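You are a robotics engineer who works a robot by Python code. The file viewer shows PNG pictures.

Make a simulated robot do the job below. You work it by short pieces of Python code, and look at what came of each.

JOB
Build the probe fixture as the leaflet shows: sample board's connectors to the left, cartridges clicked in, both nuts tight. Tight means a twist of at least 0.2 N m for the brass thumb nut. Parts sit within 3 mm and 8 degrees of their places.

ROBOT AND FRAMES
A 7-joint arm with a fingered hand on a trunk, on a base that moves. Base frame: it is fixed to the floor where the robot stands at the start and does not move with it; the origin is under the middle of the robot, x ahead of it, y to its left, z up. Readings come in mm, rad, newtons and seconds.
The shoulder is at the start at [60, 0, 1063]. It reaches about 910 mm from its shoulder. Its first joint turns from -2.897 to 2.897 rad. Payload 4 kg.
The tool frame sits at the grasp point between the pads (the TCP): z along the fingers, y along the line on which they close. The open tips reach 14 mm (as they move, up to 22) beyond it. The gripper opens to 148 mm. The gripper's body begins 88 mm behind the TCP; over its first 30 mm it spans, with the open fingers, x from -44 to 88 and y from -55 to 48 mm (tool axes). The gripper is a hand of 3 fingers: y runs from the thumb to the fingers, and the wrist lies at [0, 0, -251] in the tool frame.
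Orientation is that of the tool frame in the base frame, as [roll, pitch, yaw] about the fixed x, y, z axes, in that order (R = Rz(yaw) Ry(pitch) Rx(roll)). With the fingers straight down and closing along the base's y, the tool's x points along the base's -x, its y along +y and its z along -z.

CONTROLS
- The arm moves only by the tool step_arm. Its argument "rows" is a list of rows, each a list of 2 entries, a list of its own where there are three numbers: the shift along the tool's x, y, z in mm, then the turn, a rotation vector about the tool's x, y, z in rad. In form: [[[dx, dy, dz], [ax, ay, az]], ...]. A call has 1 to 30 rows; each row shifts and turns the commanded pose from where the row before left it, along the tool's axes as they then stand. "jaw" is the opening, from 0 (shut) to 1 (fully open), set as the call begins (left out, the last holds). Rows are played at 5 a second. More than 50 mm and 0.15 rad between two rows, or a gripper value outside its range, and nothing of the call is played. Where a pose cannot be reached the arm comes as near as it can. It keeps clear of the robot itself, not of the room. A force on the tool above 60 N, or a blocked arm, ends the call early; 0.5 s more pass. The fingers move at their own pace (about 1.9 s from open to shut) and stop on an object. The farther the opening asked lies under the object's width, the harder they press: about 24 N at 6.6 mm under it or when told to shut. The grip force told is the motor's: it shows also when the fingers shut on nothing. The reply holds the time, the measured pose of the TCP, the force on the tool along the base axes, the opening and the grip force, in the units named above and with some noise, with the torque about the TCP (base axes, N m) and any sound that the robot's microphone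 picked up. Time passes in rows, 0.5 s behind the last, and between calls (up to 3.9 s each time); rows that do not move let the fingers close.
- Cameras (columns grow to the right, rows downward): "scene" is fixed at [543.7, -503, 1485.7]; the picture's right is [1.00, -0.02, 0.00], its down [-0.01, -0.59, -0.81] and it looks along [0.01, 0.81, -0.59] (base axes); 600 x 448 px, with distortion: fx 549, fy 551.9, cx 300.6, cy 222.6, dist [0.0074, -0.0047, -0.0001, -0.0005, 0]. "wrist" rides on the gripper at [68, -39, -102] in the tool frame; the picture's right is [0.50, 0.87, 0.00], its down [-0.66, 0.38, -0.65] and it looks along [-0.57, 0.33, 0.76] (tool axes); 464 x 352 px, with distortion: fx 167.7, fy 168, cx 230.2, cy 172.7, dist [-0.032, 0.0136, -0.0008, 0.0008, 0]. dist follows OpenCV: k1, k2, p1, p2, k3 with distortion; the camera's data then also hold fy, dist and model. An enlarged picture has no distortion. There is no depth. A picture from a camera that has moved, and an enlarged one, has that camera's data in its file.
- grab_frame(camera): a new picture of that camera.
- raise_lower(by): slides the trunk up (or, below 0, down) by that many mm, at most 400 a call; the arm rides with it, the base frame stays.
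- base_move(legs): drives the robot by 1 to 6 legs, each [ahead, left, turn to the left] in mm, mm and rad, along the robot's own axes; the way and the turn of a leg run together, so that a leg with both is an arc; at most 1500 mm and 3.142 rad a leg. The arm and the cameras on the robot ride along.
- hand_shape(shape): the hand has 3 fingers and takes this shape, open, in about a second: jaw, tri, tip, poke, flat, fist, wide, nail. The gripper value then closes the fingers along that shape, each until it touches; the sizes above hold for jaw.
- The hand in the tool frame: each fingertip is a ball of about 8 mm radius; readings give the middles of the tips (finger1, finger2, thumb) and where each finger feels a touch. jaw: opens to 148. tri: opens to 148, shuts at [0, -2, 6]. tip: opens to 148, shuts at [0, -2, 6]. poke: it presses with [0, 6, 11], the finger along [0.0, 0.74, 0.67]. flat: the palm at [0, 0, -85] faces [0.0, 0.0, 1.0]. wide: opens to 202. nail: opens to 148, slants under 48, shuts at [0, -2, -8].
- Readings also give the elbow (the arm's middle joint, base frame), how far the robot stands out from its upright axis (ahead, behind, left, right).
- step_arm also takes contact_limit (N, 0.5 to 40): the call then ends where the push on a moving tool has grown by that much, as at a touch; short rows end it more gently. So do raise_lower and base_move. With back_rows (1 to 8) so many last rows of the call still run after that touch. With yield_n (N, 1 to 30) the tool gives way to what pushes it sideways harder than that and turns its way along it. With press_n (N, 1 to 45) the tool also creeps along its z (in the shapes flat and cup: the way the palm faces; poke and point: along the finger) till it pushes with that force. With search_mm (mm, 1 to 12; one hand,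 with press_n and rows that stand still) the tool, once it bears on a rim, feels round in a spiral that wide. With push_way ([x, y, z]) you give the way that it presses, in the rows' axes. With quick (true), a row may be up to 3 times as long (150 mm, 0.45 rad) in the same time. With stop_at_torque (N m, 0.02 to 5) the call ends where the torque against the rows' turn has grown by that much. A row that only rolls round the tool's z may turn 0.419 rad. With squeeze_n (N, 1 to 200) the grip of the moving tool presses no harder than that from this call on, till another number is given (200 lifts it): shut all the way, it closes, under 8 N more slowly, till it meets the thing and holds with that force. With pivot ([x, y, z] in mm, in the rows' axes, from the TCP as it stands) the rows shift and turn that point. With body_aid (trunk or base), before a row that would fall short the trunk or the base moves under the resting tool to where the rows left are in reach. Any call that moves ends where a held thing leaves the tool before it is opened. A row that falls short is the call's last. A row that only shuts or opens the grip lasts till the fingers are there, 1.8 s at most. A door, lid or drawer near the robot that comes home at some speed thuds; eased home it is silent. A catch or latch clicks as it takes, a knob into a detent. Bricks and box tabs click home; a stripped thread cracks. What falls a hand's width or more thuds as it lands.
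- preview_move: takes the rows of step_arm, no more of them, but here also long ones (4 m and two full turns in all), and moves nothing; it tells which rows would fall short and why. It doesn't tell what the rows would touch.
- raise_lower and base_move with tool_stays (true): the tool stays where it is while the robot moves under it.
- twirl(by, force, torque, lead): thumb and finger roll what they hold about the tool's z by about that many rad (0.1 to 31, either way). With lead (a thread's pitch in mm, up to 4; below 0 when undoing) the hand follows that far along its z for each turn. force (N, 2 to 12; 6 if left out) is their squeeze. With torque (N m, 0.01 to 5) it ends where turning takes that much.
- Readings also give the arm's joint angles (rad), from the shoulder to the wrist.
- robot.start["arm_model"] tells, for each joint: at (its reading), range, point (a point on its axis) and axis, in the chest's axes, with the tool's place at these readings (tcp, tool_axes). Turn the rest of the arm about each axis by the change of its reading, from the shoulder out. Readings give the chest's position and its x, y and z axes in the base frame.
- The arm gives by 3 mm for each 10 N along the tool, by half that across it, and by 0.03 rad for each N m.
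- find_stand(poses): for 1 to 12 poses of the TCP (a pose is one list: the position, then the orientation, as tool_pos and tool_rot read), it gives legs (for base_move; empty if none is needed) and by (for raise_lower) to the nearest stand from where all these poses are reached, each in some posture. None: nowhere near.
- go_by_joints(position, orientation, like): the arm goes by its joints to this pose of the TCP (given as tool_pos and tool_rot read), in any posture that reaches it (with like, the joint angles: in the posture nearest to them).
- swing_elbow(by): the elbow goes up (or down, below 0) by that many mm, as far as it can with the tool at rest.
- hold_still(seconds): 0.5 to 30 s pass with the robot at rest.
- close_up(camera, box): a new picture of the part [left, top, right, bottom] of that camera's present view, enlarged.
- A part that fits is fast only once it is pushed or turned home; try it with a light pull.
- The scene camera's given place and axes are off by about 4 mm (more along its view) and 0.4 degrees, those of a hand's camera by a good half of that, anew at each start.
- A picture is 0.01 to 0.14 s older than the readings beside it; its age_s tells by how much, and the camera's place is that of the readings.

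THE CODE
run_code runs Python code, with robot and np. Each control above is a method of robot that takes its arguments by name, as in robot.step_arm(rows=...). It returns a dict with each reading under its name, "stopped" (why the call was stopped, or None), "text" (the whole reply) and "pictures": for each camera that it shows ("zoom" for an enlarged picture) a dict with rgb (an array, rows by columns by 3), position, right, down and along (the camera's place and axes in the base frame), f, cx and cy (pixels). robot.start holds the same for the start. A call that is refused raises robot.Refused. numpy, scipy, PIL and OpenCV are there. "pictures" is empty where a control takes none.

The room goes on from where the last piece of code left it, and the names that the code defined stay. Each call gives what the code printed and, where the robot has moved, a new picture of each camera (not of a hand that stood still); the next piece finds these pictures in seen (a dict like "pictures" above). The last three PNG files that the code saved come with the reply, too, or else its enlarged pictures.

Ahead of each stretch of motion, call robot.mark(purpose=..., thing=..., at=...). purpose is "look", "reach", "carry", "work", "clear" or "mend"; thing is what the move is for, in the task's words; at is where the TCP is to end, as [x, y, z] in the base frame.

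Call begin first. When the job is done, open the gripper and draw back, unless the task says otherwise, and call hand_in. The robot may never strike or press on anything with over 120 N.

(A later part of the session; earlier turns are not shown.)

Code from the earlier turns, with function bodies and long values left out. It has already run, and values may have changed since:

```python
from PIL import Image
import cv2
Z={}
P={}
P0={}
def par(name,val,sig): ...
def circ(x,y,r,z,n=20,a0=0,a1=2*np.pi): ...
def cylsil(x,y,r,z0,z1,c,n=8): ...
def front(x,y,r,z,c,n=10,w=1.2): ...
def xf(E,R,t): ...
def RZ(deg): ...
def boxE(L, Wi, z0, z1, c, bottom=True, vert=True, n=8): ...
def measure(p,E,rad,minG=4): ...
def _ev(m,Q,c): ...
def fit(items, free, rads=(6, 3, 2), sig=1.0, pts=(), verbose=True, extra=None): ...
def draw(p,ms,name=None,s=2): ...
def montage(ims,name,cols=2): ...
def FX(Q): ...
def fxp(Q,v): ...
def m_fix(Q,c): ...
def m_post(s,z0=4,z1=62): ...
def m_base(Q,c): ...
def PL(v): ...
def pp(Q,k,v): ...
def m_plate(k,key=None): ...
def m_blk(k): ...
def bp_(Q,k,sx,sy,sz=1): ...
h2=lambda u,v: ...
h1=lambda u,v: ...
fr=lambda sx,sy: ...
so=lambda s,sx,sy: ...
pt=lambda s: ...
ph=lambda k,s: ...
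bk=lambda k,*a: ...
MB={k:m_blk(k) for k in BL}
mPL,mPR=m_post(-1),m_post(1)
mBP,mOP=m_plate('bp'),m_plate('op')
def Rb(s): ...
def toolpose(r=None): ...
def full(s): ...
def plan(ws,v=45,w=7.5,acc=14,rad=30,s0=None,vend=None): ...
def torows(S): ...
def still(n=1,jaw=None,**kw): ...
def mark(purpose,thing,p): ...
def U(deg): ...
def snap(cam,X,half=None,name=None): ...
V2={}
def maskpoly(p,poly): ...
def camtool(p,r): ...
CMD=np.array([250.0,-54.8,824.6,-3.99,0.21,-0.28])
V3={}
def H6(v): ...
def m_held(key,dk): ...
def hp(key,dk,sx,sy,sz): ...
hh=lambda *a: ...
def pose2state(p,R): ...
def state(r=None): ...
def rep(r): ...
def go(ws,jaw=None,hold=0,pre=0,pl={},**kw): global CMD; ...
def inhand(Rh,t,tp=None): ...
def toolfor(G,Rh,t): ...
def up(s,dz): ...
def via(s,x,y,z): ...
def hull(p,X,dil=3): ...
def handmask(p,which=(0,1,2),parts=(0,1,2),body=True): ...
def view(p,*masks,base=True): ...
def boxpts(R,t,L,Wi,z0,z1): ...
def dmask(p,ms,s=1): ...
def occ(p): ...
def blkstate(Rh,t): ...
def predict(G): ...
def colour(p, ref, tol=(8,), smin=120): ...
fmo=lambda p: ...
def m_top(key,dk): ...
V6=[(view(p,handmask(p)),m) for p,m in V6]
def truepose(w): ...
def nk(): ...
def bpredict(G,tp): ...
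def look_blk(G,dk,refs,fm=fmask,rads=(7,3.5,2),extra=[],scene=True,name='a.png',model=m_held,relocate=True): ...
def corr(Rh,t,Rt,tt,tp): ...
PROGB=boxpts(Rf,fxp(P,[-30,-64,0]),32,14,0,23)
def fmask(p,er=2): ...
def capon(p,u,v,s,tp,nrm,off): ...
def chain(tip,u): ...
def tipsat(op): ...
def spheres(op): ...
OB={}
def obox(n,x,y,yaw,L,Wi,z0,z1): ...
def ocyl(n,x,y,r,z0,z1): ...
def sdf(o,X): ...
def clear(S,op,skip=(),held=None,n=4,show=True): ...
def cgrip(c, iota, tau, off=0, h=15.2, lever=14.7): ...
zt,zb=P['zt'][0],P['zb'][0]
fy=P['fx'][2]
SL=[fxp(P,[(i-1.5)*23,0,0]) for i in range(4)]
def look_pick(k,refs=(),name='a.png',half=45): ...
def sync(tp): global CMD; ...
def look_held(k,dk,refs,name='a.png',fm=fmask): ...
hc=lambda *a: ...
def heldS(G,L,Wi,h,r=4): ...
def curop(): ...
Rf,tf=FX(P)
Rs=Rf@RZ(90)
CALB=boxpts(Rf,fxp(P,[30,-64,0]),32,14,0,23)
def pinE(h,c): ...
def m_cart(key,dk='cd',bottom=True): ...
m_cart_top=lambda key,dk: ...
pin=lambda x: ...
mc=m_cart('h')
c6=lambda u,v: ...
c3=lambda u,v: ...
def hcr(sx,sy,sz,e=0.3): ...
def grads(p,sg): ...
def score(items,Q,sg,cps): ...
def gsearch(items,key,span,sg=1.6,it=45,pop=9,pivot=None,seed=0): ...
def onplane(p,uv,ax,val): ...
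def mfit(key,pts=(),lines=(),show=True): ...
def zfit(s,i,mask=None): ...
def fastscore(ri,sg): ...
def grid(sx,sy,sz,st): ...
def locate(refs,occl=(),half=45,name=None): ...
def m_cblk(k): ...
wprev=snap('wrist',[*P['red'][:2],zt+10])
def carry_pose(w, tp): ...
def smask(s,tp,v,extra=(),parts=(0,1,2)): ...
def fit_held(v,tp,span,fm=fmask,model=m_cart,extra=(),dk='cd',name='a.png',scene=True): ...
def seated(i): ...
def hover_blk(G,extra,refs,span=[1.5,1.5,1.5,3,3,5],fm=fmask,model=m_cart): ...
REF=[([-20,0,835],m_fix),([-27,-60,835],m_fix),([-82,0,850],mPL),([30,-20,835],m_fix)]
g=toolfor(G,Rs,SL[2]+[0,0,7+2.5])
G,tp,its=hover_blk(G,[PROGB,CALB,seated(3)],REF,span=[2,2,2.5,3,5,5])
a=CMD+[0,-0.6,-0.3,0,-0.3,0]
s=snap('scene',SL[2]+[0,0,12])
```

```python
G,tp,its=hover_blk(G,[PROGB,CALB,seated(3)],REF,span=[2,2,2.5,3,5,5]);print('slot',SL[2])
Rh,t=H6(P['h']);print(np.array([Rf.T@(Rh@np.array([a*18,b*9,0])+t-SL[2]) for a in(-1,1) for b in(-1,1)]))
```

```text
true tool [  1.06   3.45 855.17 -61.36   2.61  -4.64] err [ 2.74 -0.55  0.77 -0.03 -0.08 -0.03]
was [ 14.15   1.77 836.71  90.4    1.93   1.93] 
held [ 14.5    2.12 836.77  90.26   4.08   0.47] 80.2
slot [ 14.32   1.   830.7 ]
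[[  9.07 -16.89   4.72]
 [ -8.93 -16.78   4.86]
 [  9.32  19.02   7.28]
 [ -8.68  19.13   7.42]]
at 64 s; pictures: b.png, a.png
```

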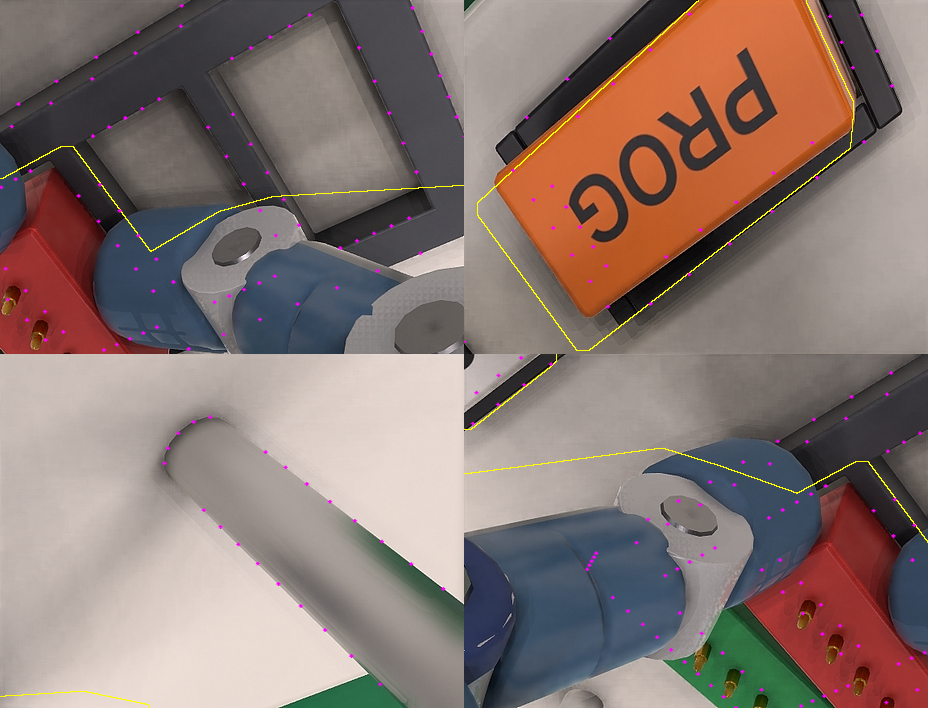

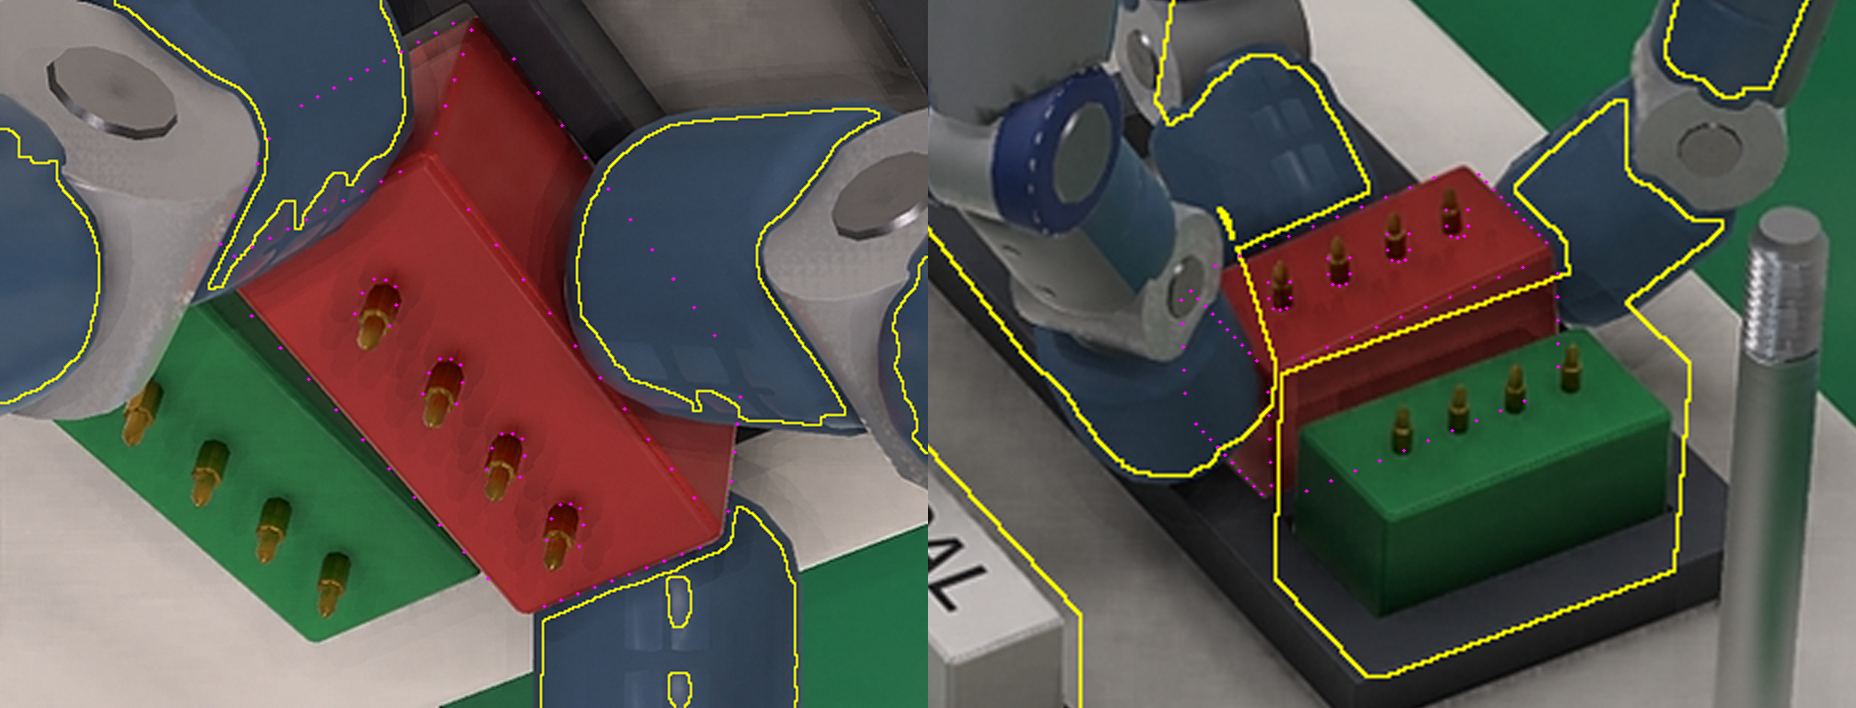

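```python
a=CMD+[0,-1.8,0.6,0,-1.2,0]
r=go([a,up(a,-7.6)],hold=1,pl=dict(v=2,w=1,acc=2,rad=0.3),contact_limit=5)
s=snap('scene',SL[2]+[0,0,12]);P['h']=np.r_[SL[2],fy+90,0,0];Image.fromarray(draw(s,[mc],s=4)[500:1300,700:1700]).save('b.png')
```

```text
CMD reset
t 65.5 state [ -2.41   1.43 851.3  -60.93   1.25  -4.68] err [0. 0. 0. 0. 0. 0.] F [0.62 0.92 0.7 ] stopped: stopped in row 5: the force on the tool changed by as much as was asked; the commanded pose now lies on the row's line, as far along as the tool got
   ft_torque: [-0.06, 0.04, 0.03] | gripper_width: 28.1 | grip_force: 6.8 | fingertips: [[2.0, 1.0, 3.5], [-24.1, 13.4, 5.4], [0.1, -27.0, 6.1]] | touch: [[-4.5, -2.5, 3.8], [-20.8, 9.2, 5.5], [-2.8, -22.7, 6.9]] | joint angles: [-0.506, 0.461, -0.445, 2.155, 0.208, 0.562, -0.578] | joints allow a turn about the tool's z of: [4.363, -3.665] | stopped in row 5: the force on the tool changed by as much as was asked; the commanded pose now lies on the row's line, as far along as the tool got
at 66 s; pictures: scene, wrist, b.png
```

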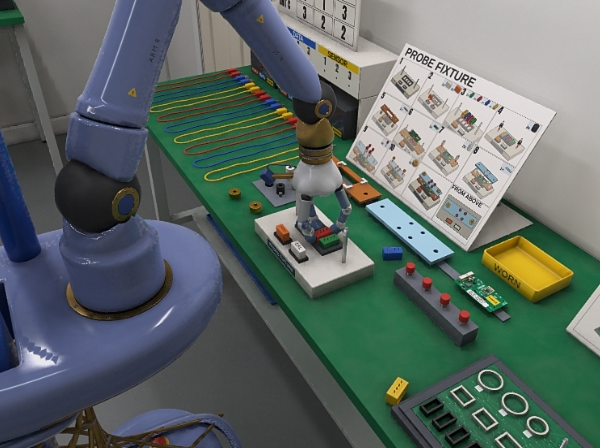

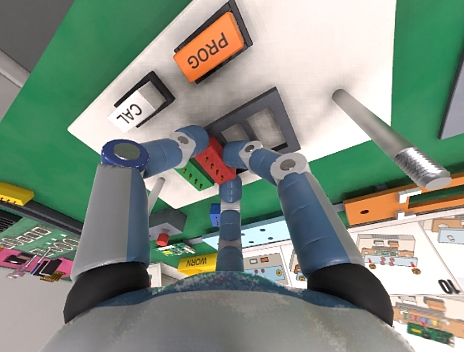

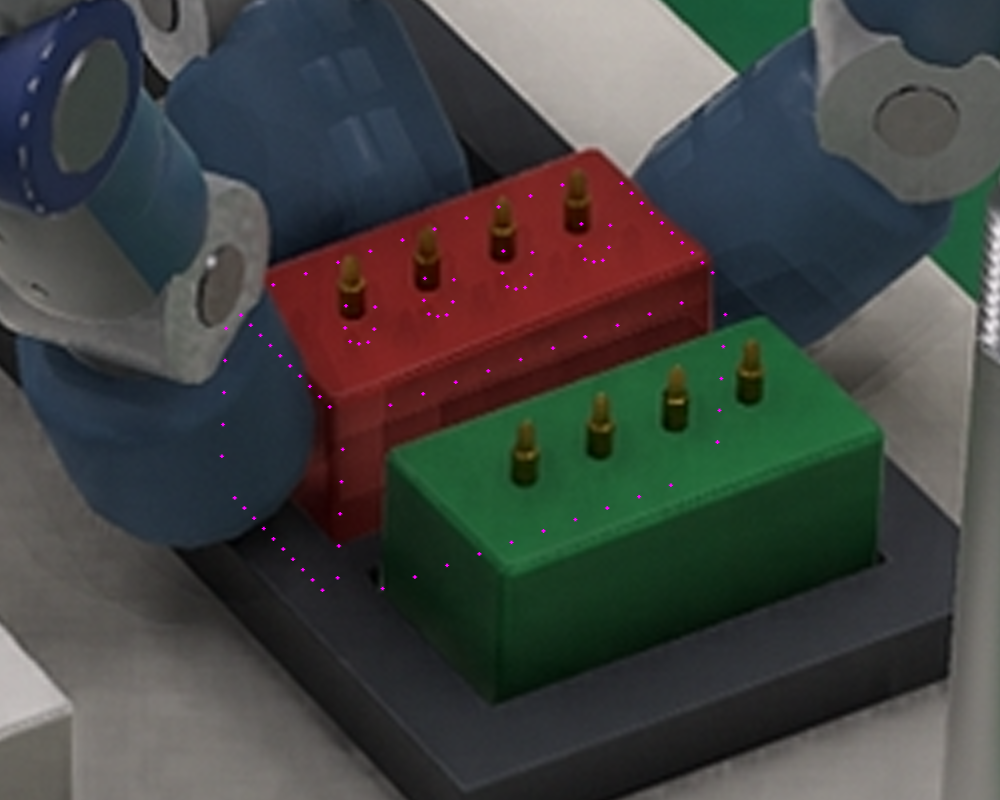

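```python
r=go([CMD+[0.6,0.9,-3.2,0,0,0]],hold=1,pl=dict(v=2,w=1,acc=2),contact_limit=8)
mark('clear','red pin block',up(CMD,60))
r=still(1,jaw=47)
ri=locate(REF,[seated(2),seated(3),PROGB,CALB]);tp=truepose(ri[0][0]);sync(tp);print(CMD)
s=snap('scene',SL[2]+[0,0,12]);s=smask(fmask(s),tp,np.r_[SL[2],0,0,0]);zfit(s,2);Image.fromarray(draw(s,[mc],s=4)[500:1300,700:1700]).save('b.png')
obox('red',*SL[2][:2],fy+90,36,18,zb,zb+19);obox('pins2',*SL[2][:2],fy+90,24,2.4,zb,zb+25)
g=cgrip([*P['blue'][:2],zt],P['blue'][2]+90,20,h=15.5)
ws=[up(CMD,45),via(CMD*.7+g*.3,15,50,925),via(g,g[0]-5,g[1]-5,900),up(g,30),g]
S=plan(ws,s0=CMD,v=42,acc=11,rad=35);print(len(S));clear(S[1:],54,skip=('blue',),n=6)
```

```text
t 66.5 state [ -0.67   2.31 850.9  -60.93   1.03  -4.74] err [ 1.13 -0.02  2.8  -0.01 -0.23 -0.06] F [-1.66 -0.12  6.4 ] stopped: None
   ft_torque: [-0.12, 0.05, -0.04] | gripper_width: 28.3 | grip_force: 6.3 | fingertips: [[2.0, 1.0, 3.5], [-24.1, 13.4, 5.4], [-0.5, -26.2, 6.2]] | touch: [[-3.4, -1.7, 4.5], [-21.6, 9.2, 6.7], [-0.7, -23.5, 9.0]] | joint angles: [-0.503, 0.464, -0.445, 2.152, 0.208, 0.564, -0.579] | joints allow a turn about the tool's z of: [4.363, -3.665]
t 68.5 state [ -0.71   2.44 850.8  -60.93   1.03  -4.74] err [ 1.09  0.11  2.7  -0.01 -0.23 -0.06] F [-0.33  0.64  0.4 ] stopped: None
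   mean force: [0.27, -0.26, 1.27] | ft_torque: [0.01, -0.02, 0.04] | gripper_width: 49.2 | grip_force: 0.0 | fingertips: [[29.0, 17.3, 5.7], [-27.9, 16.4, 5.9], [0.1, -31.3, 6.2]] | joint angles: [-0.503, 0.464, -0.445, 2.154, 0.208, 0.564, -0.579] | joints allow a turn about the tool's z of: [4.363, -3.665]
[  1.09   1.62 851.32 -61.     1.11  -4.69]
foot over floor 0.35 [ 14.21   0.89 831.06  91.36  -0.33  -0.69]
12
  clearance [(2.9, 'frame', 'f0.2', np.float64(0.0)), (4.1, 'bp', 'f1.2', np.float64(10.0)), (4.2, 'red', 'f2.2', np.float64(0.0)), (4.7, 'postL', 'f0.0', np.float64(0.0)), (6.2, 'base', 'f2.1', np.float64(10.0)), (6.5, 'bench', 'f2.2', np.float64(10.0))]
at 68 s; pictures: scene, wrist, b.png
```

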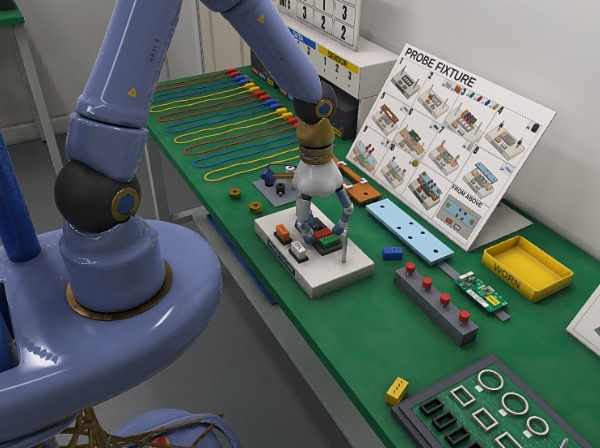

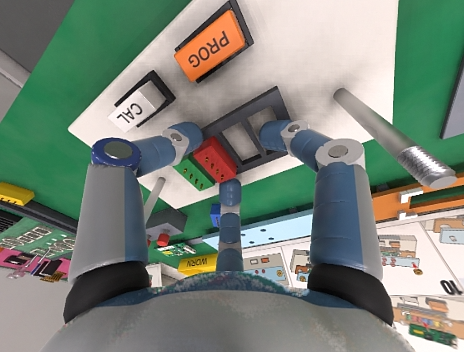

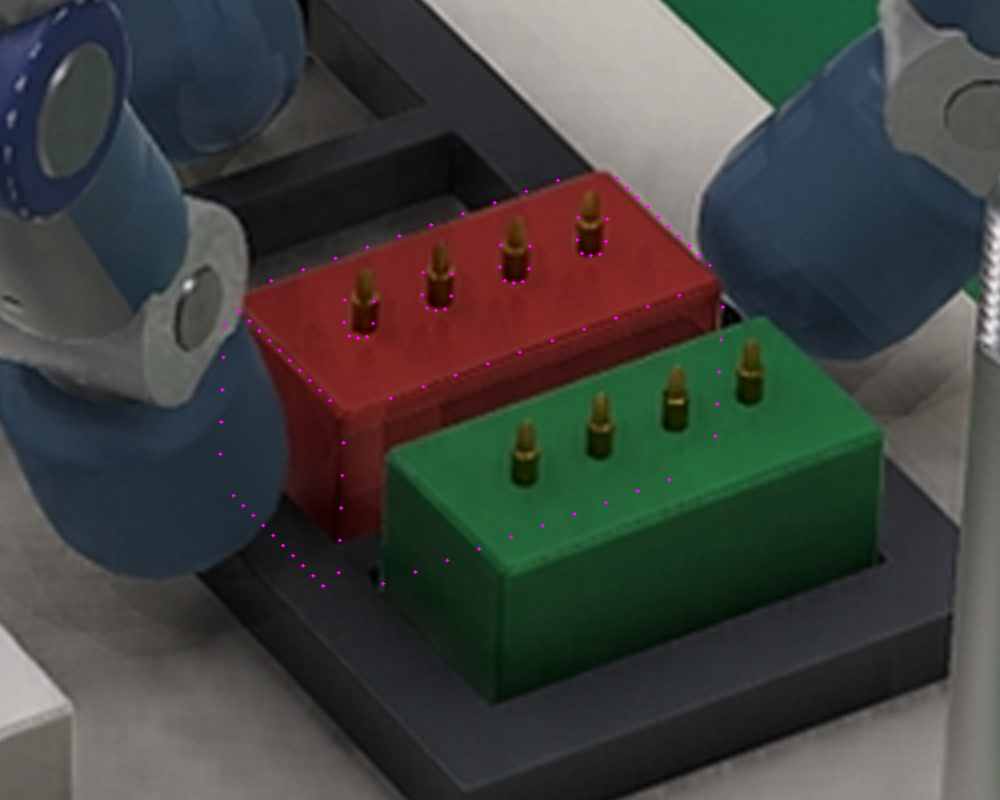

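```python
ws=[up(CMD,40)+[3,0,0,0,0,0],via(CMD*.7+g*.3,17,50,925),via(g,g[0]-5,g[1]-5,900),up(g,30),g]
mark('reach','blue pin block',g)
r=go(ws,jaw=53,hold=1,pl=dict(v=42,acc=11,rad=35))
fmb=lambda p:p
tp=look_pick('blue',[([50,165,820],mBP)])
```

```text
t 71.2 state [ 80.74 117.91 824.4  -87.08   9.08  17.82] err [-1.37  0.2  -2.55 -0.1   0.01 -0.  ] F [-0.54 -0.16  0.1 ] stopped: None
   ft_torque: [0.01, 0.0, 0.01] | gripper_width: 53.3 | grip_force: 0.1 | fingertips: [[29.8, 17.5, 6.0], [-29.8, 16.8, 6.6], [-0.2, -34.8, 6.1]] | joint angles: [0.072, 0.733, -0.283, 1.772, 0.813, 0.766, -0.96] | joints allow a turn about the tool's z of: [4.189, -3.491]
true tool [ 83.24 117.2  824.37 -87.02   9.01  17.84] err [ 1.13 -0.51 -2.58 -0.04 -0.07  0.02] noise [-0.3  -2.91 -0.16 -0.49 -0.36 -1.51]
at 71 s; pictures: scene, wrist, a.png
```

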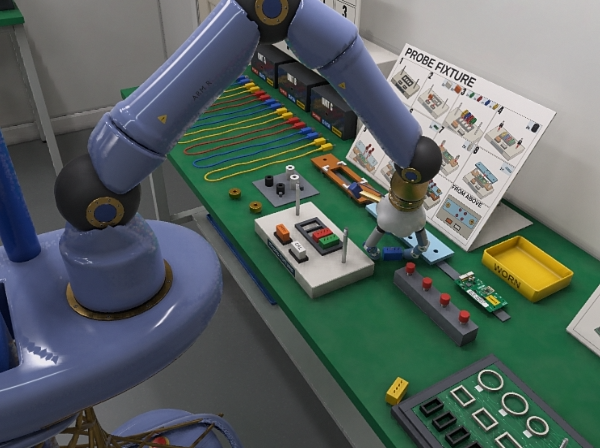

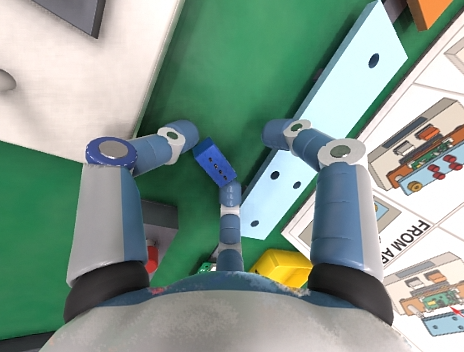

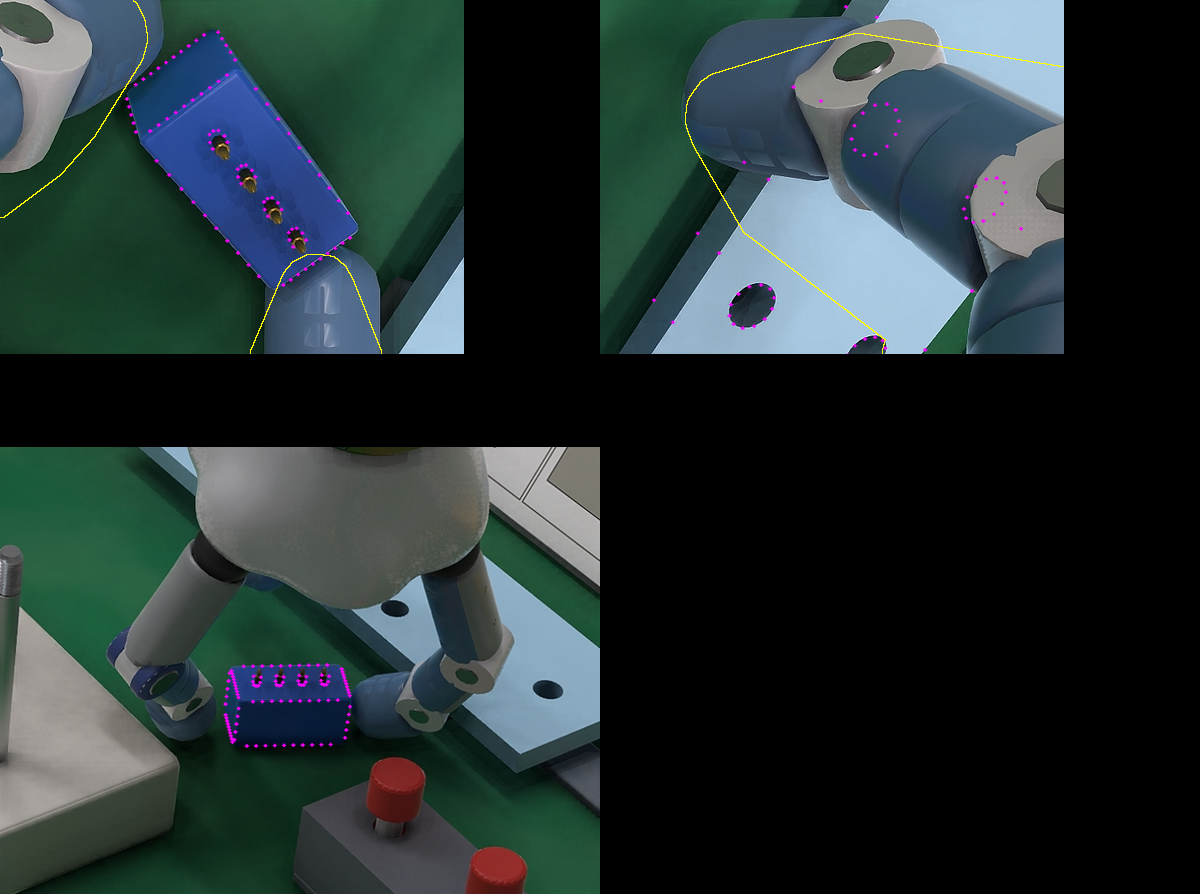

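```python
sync(tp)
r=go([g+[0.3,0,0,0,0,0]],pl=dict(v=3,w=1,acc=3),hold=9,jaw=0,squeeze_n=7)
ri=locate([([10,165,820],mBP),([120,175,820],mBP),([90,45,830],m_base)],name='b.png');tp=truepose(ri[0][0]);print(pose2state(*tp)-CMD);sync(tp)
def fmask2(p,er=2):
    h=cv2.cvtColor(cv2.GaussianBlur(p['rgb'],(0,0),1.2),cv2.COLOR_RGB2HSV).astype(int)
    m=((h[...,0]>96)&(h[...,0]<120)&(h[...,1]>70)&(h[...,1]<150)).astype(np.uint8)
    m=cv2.morphologyEx(m,cv2.MORPH_OPEN,np.ones((11,11),np.uint8));p['mask']=cv2.erode(m,np.ones((2*er+1,2*er+1),np.uint8)).astype(bool);return p
G,its=fit_held(np.r_[P['blue'][0]-1.5,P['blue'][1]+.7,zt+1,P['blue'][2],0,0],tp,[3.5,3,2,6,6,7],fm=fmask2)
```

```text
t 73.9 state [ 78.69 119.15 826.9  -87.07   9.09  17.71] err [-3.73  1.44 -0.05 -0.09  0.01 -0.11] F [-0.72  1.19 -0.4 ] stopped: None
   mean force: [0.0, 0.13, -0.07] | ft_torque: [-0.03, 0.01, 0.0] | gripper_width: 30.1 | grip_force: 4.6 | fingertips: [[0.3, 0.9, 2.5], [-23.6, 14.5, 4.7], [0.0, -26.7, 5.4]] | touch: [[-3.6, -1.8, 5.0], [-20.4, 8.5, 4.8], [-3.4, -22.0, 4.5]] | joint angles: [0.068, 0.728, -0.284, 1.772, 0.808, 0.77, -0.951] | joints allow a turn about the tool's z of: [4.189, -3.491]
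[ 0.16  0.08  0.75  0.03 -0.08 -0.13]
was [ 91.15 113.04 801.97  63.02   0.     0.  ] 
held [ 90.32 111.42 802.23  65.02  -0.31   3.07] 85.3
at 74 s; pictures: scene, wrist, b.png, a.png
```

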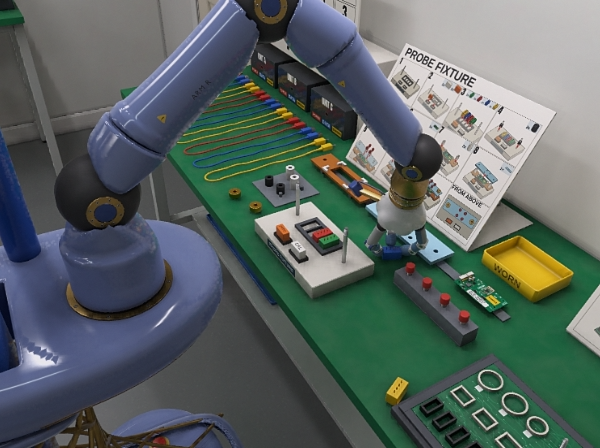

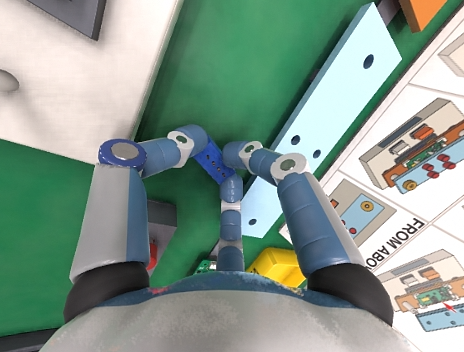

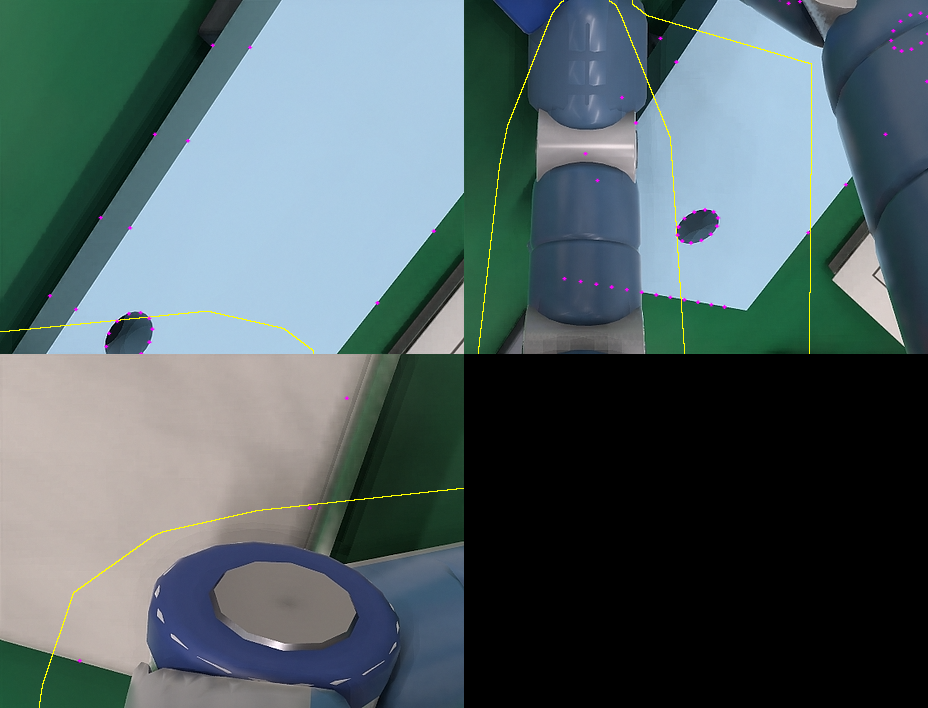

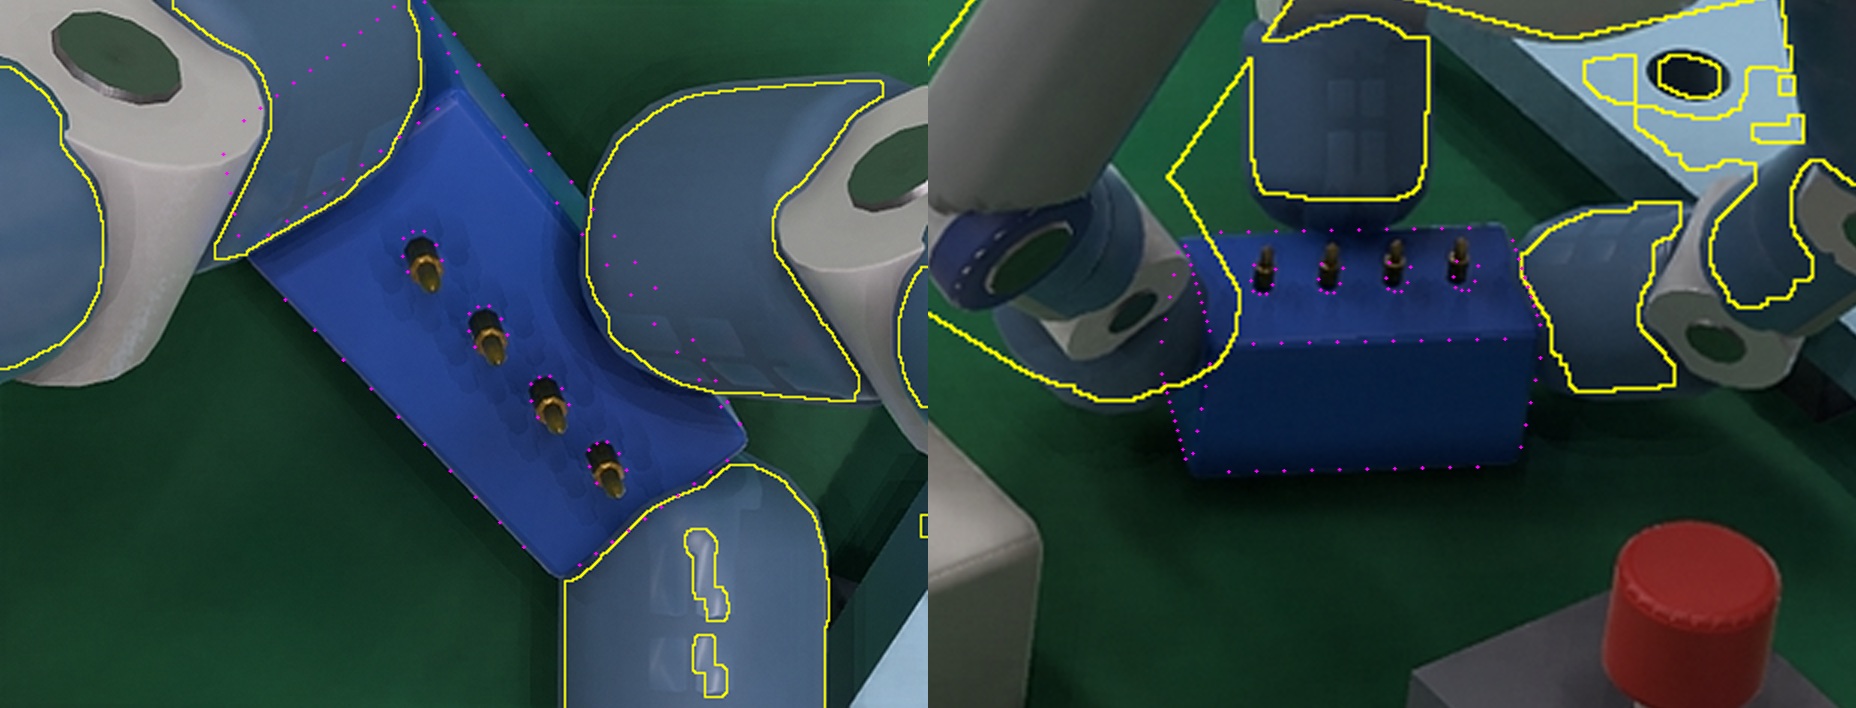

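```python
def plan(ws,v=45,w=7.5,acc=14,rad=30,s0=None,tail=None):
    S=[state() if s0 is None else full(s0)]+[full(x) for x in ws];sc=np.r_[1,1,1,[v/w]*3]
    def dist(d): d=d*sc;return max(np.linalg.norm(d[:3]),np.linalg.norm(d[3:]))
    D=[S[0]]
    for i in range(1,len(S)):
        if i<len(S)-1:
            l0,l1=dist(S[i]-S[i-1]),dist(S[i+1]-S[i]);a=S[i]+(S[i-1]-S[i])*min(rad/max(l0,1e-6),.5);b=S[i]+(S[i+1]-S[i])*min(rad/max(l1,1e-6),.5)
            D+=list(np.linspace(D[-1],a,40)[1:]);D+=[(1-t)**2*a+2*t*(1-t)*S[i]+t*t*b for t in np.linspace(0,1,30)[1:]]
        else: D+=list(np.linspace(D[-1],S[i],40)[1:])
    D=np.array(D);L=np.r_[0,np.cumsum([dist(d)+1e-9 for d in np.diff(D,axis=0)])]
    g=np.linspace(0,L[-1],4001);m=(g[1:]+g[:-1])/2;e=L[-1]-m;vv=np.minimum(v,np.sqrt(2*acc*np.minimum(m,e)))
    if tail: vv=np.minimum(vv,np.sqrt(tail[1]**2+2*acc*np.maximum(e-tail[0],0)))
    T=np.r_[0,np.cumsum(np.diff(g)/vv)]
    n=max(1,int(np.ceil(T[-1])));l=np.interp(np.linspace(0,T[-1],n+1),T,g)
    return np.stack([np.interp(l,L,D[:,k]) for k in range(6)],1)
FAST=dict(v=42,acc=11,rad=35,tail=(6,3))
OB.pop('blue')
g=toolfor(G,Rs,SL[1]+[0,0,7+5]);print(g)
ws=[up(CMD,55),via((CMD+g)/2,25,70,905),via(g,g[0],g[1]+3,905),up(g,25),g]
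S=plan(ws,s0=CMD,**FAST);print(len(S));cl=clear(S[2:],curop(),held=heldS(G,36,18,19))
assert cl[0][0]>3
mark('carry','blue pin block',g)
r=go(ws,pl=FAST)
REF=[([-35,-10,835],m_fix),([-27,-60,835],m_fix),([-82,0,850],mPL),([30,-50,835],m_fix)]
G,tp,its=hover_blk(G,[PROGB,CALB,seated(3),seated(2)],REF,fm=fmask2);print('slot',SL[1])
```

```text
[-19.58   2.43 867.76 -61.04   2.    17.21]
13
  clearance [(5.0, 'frame', 'held', np.float64(10.0)), (5.0, 'red', 'held', np.float64(9.0)), (12.0, 'base', 'held', np.float64(10.0)), (12.8, 'pins2', 'held', np.float64(7.4))]
t 76.8 state [-23.15   4.35 867.5  -60.94   2.19  17.5 ] err [-3.57  1.93 -0.26  0.1   0.19  0.29] F [0.58 1.05 0.3 ] stopped: None
   ft_torque: [0.01, -0.01, -0.02] | gripper_width: 29.5 | grip_force: 4.3 | fingertips: [[1.2, 1.6, 3.6], [-23.9, 13.8, 5.4], [0.4, -27.3, 5.9]] | touch: [[-4.4, -1.7, 6.4], [-21.5, 9.2, 4.9], [-3.8, -23.2, 5.5]] | joint angles: [-0.122, 0.415, -0.229, 2.164, 0.672, 0.675, -1.145] | joints allow a turn about the tool's z of: [4.538, -3.491]
true tool [-21.65   4.44 867.89 -60.91   2.17  17.54] err [-2.07  2.01  0.13  0.13  0.17  0.33]
was [-10.89   2.86 842.77  90.74   0.21   0.32] 
held [ -9.76   1.94 843.09  89.44  -2.04  -2.5 ] 82.2
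slot [ -8.68   0.74 830.7 ]
at 77 s; pictures: scene, wrist, b.png, a.png
```

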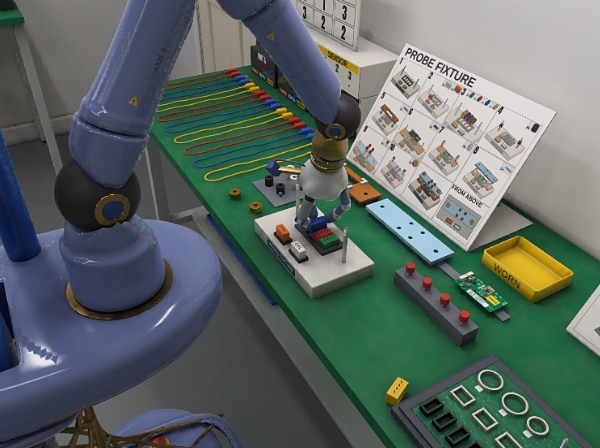

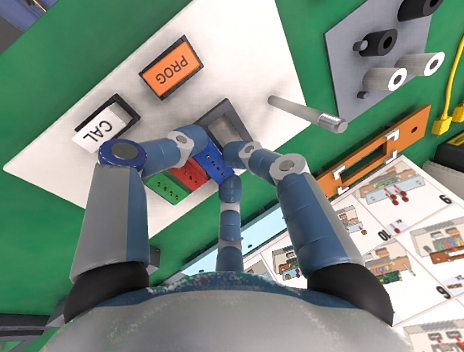

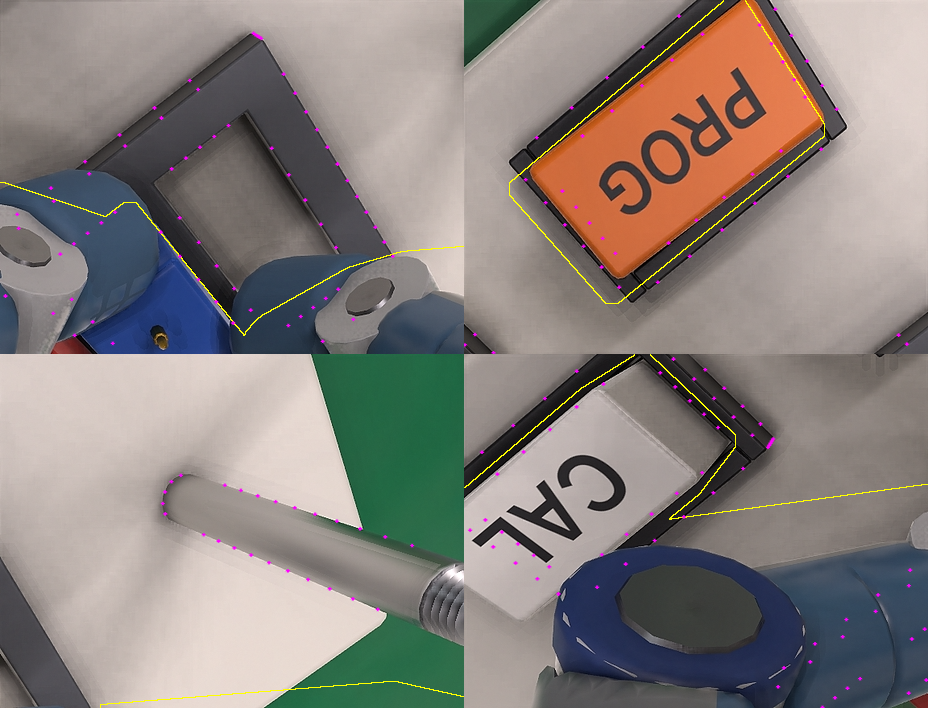

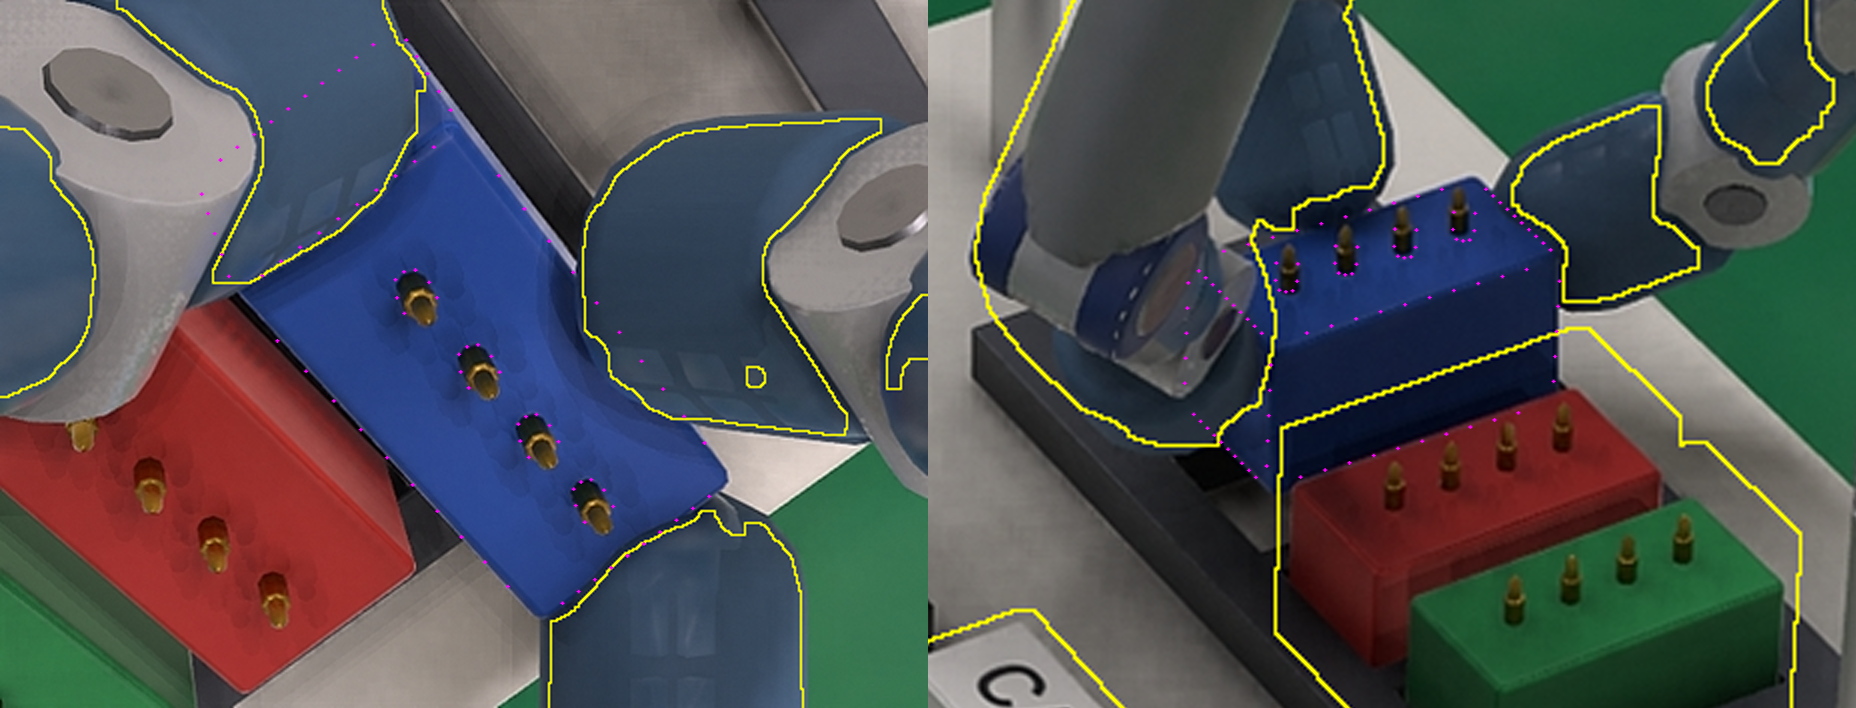

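```python
P['h']=0.7*P['h']+0.3*P0['h'];G=inhand(*H6(P['h']),tp)
g=toolfor(G,Rs,SL[1]+[0,0,7+2]);print(g-CMD)
a=g.copy();a[2]=CMD[2]-1
r=go([a,g],pl=dict(v=2.5,w=1.5,acc=3,rad=0.5))
G,tp,its=hover_blk(G,[PROGB,CALB,seated(3),seated(2)],REF,fm=fmask2,span=[1,1,1,2,3,3]);print('slot',SL[1])
def corners(i): Rh,t=H6(P['h']);return np.array([Rf.T@(Rh@np.array([a*18,b*9,0])+t-SL[i]) for a in(-1,1) for b in(-1,1)])
print(corners(1))
```

```text
[ 2.12 -2.22 -2.92  0.98  1.06  1.7 ]
t 77.8 state [-21.58   0.98 864.3  -60.31   3.35  18.86] err [-2.04 -1.23 -0.67 -0.38  0.12 -0.38] F [0.29 0.53 0.4 ] stopped: None
   ft_torque: [0.0, -0.03, 0.0] | gripper_width: 29.4 | grip_force: 4.9 | fingertips: [[1.2, 1.6, 3.6], [-23.9, 13.8, 5.4], [0.4, -27.3, 5.9]] | touch: [[-4.4, -2.1, 5.5], [-20.6, 9.2, 4.4], [-2.6, -22.0, 6.0]] | joint angles: [-0.079, 0.412, -0.201, 2.194, 0.726, 0.651, -1.23] | joints allow a turn about the tool's z of: [4.538, -3.491]
true tool [-19.7    1.38 864.36 -60.33   3.37  18.82] err [-0.16 -0.84 -0.61 -0.4   0.14 -0.42]
was [ -8.68  -0.17 839.16  90.22   0.    -0.4 ] 
held [ -8.82  -0.39 839.36  89.45  -0.56   0.19] 75.3
slot [ -8.68   0.74 830.7 ]
[[  8.48 -19.31   8.8 ]
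 [ -9.52 -18.94   8.86]
 [  9.22  16.68   8.45]
 [ -8.78  17.05   8.51]]
at 78 s; pictures: scene, wrist, b.png, a.png
```

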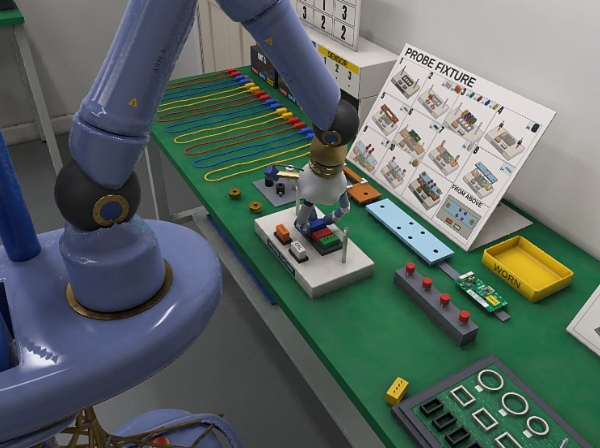

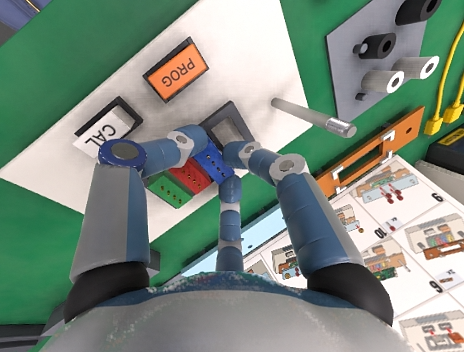

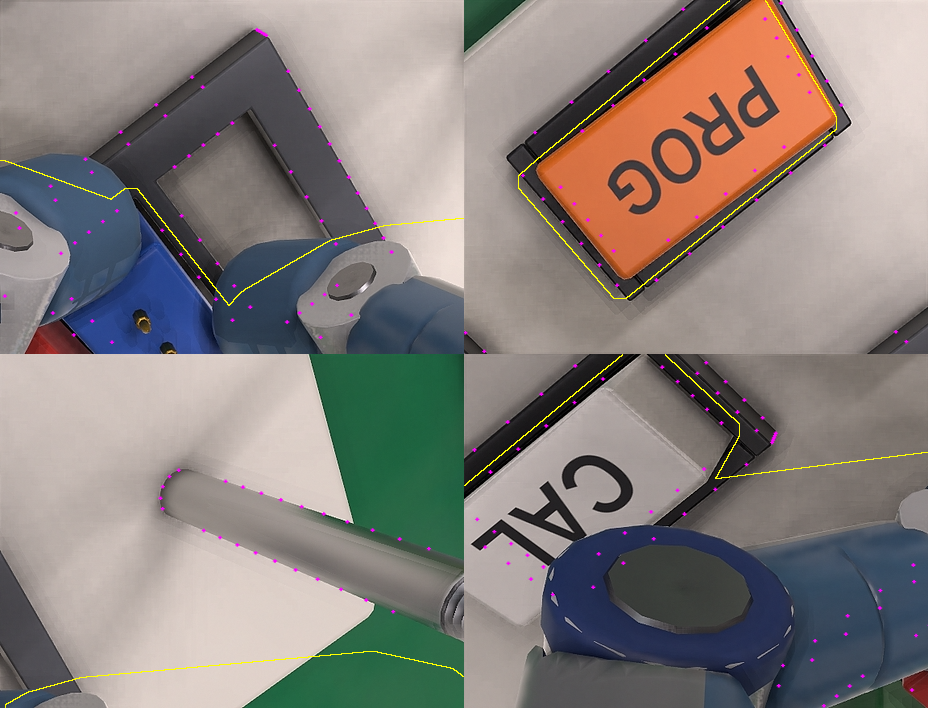

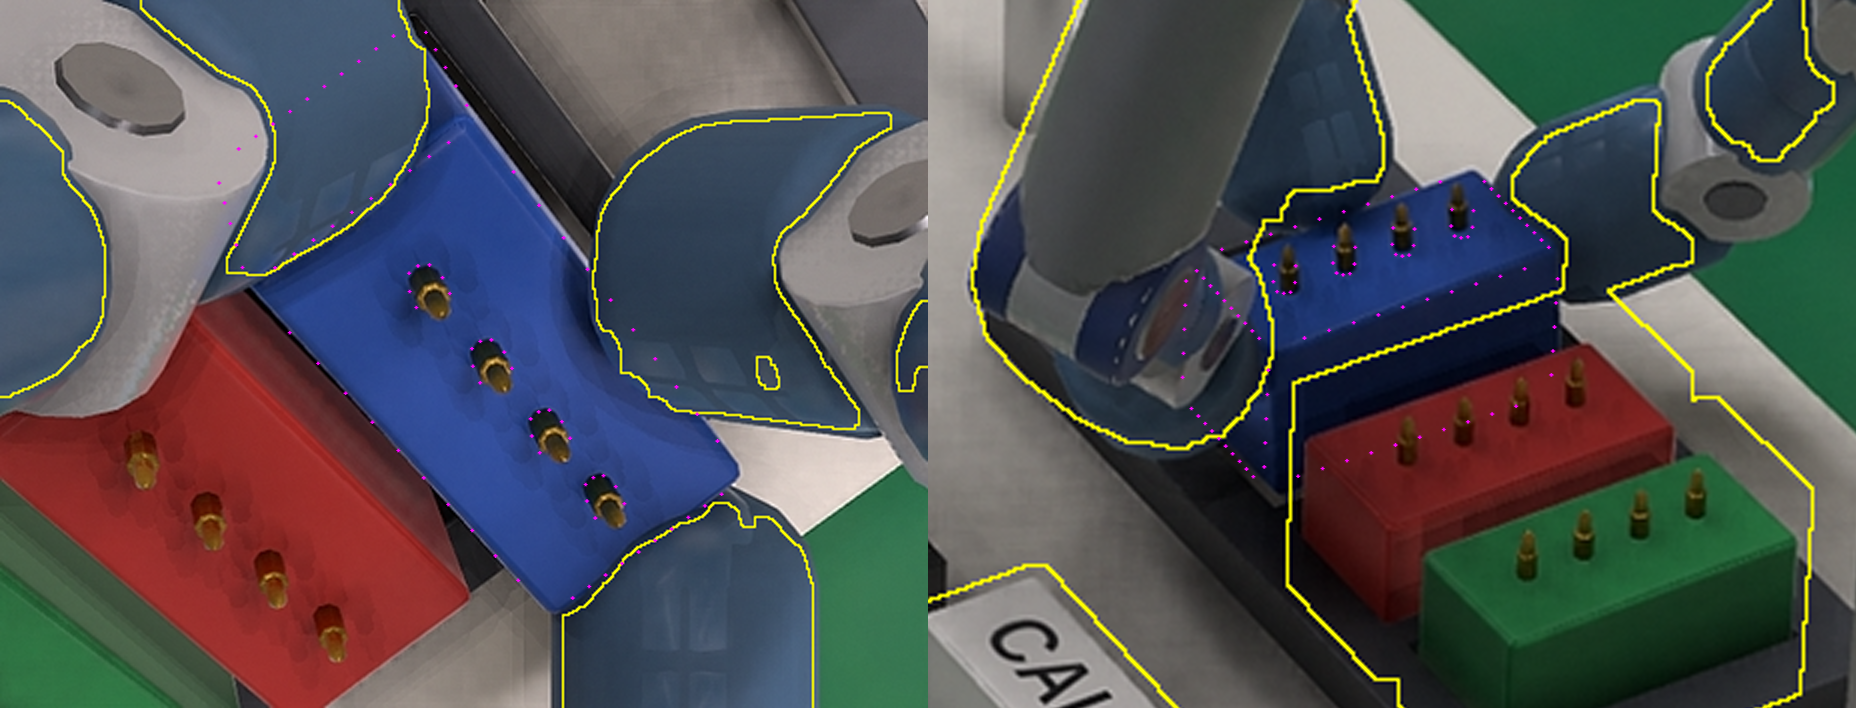

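```python
par('pin',[7.33,1.15,0],[.5,.3,.5])
def pinE(h,c,Q=None):
    d,r,dz=(Q or P)['pin'];h=h+dz
    return np.vstack([np.vstack([cylsil(x*d,0,r,h+0.3,h+3.0,c,2),front(x*d,0,r,h,c,3,1.0)]) for x in (-1.5,-.5,.5,1.5)])
def m_cblk(k):
    def m(Q,c):
        L,Wi,h=Q['cd'];R=RZ(Q[k][2]);t=np.array([Q[k][0],Q[k][1],Q['zt'][0]]);cl=R.T@(c-t)
        E,M=boxE(L,Wi,0,h,cl,n=10);E2=pinE(h,cl,Q);return xf(np.vstack([E,E2]),R,t),np.r_[M,np.ones(len(E2),bool)]
    return m
for k in ('red','blue','yel','green'): MB[k]=m_cblk(k)
cal_items=[(view(wprev,handmask(wprev)),MB['red']),(V3['red'],MB['red']),(V2['yel'],MB['yel']),(Z['l'],MB['red']),(Z['l'],MB['green']),(Z['m'],MB['yel']),(V3['grn'],MB['green']),(V6[1][0],MB['red'])]
fit(cal_items,['pin','cd'],rads=(3,2))
montage([dmask(cal_items[0][0],[MB['red']],2),dmask(V2['yel'],[MB['yel']],2)],'a.png')
```

```text
n 726 median px 0.29
  pin [7.   1.04 0.58] +- [0.02 0.02 0.04]
  cd [35.82 17.85 18.47] +- [0.03 0.03 0.02]
at 78 s; pictures: a.png
```

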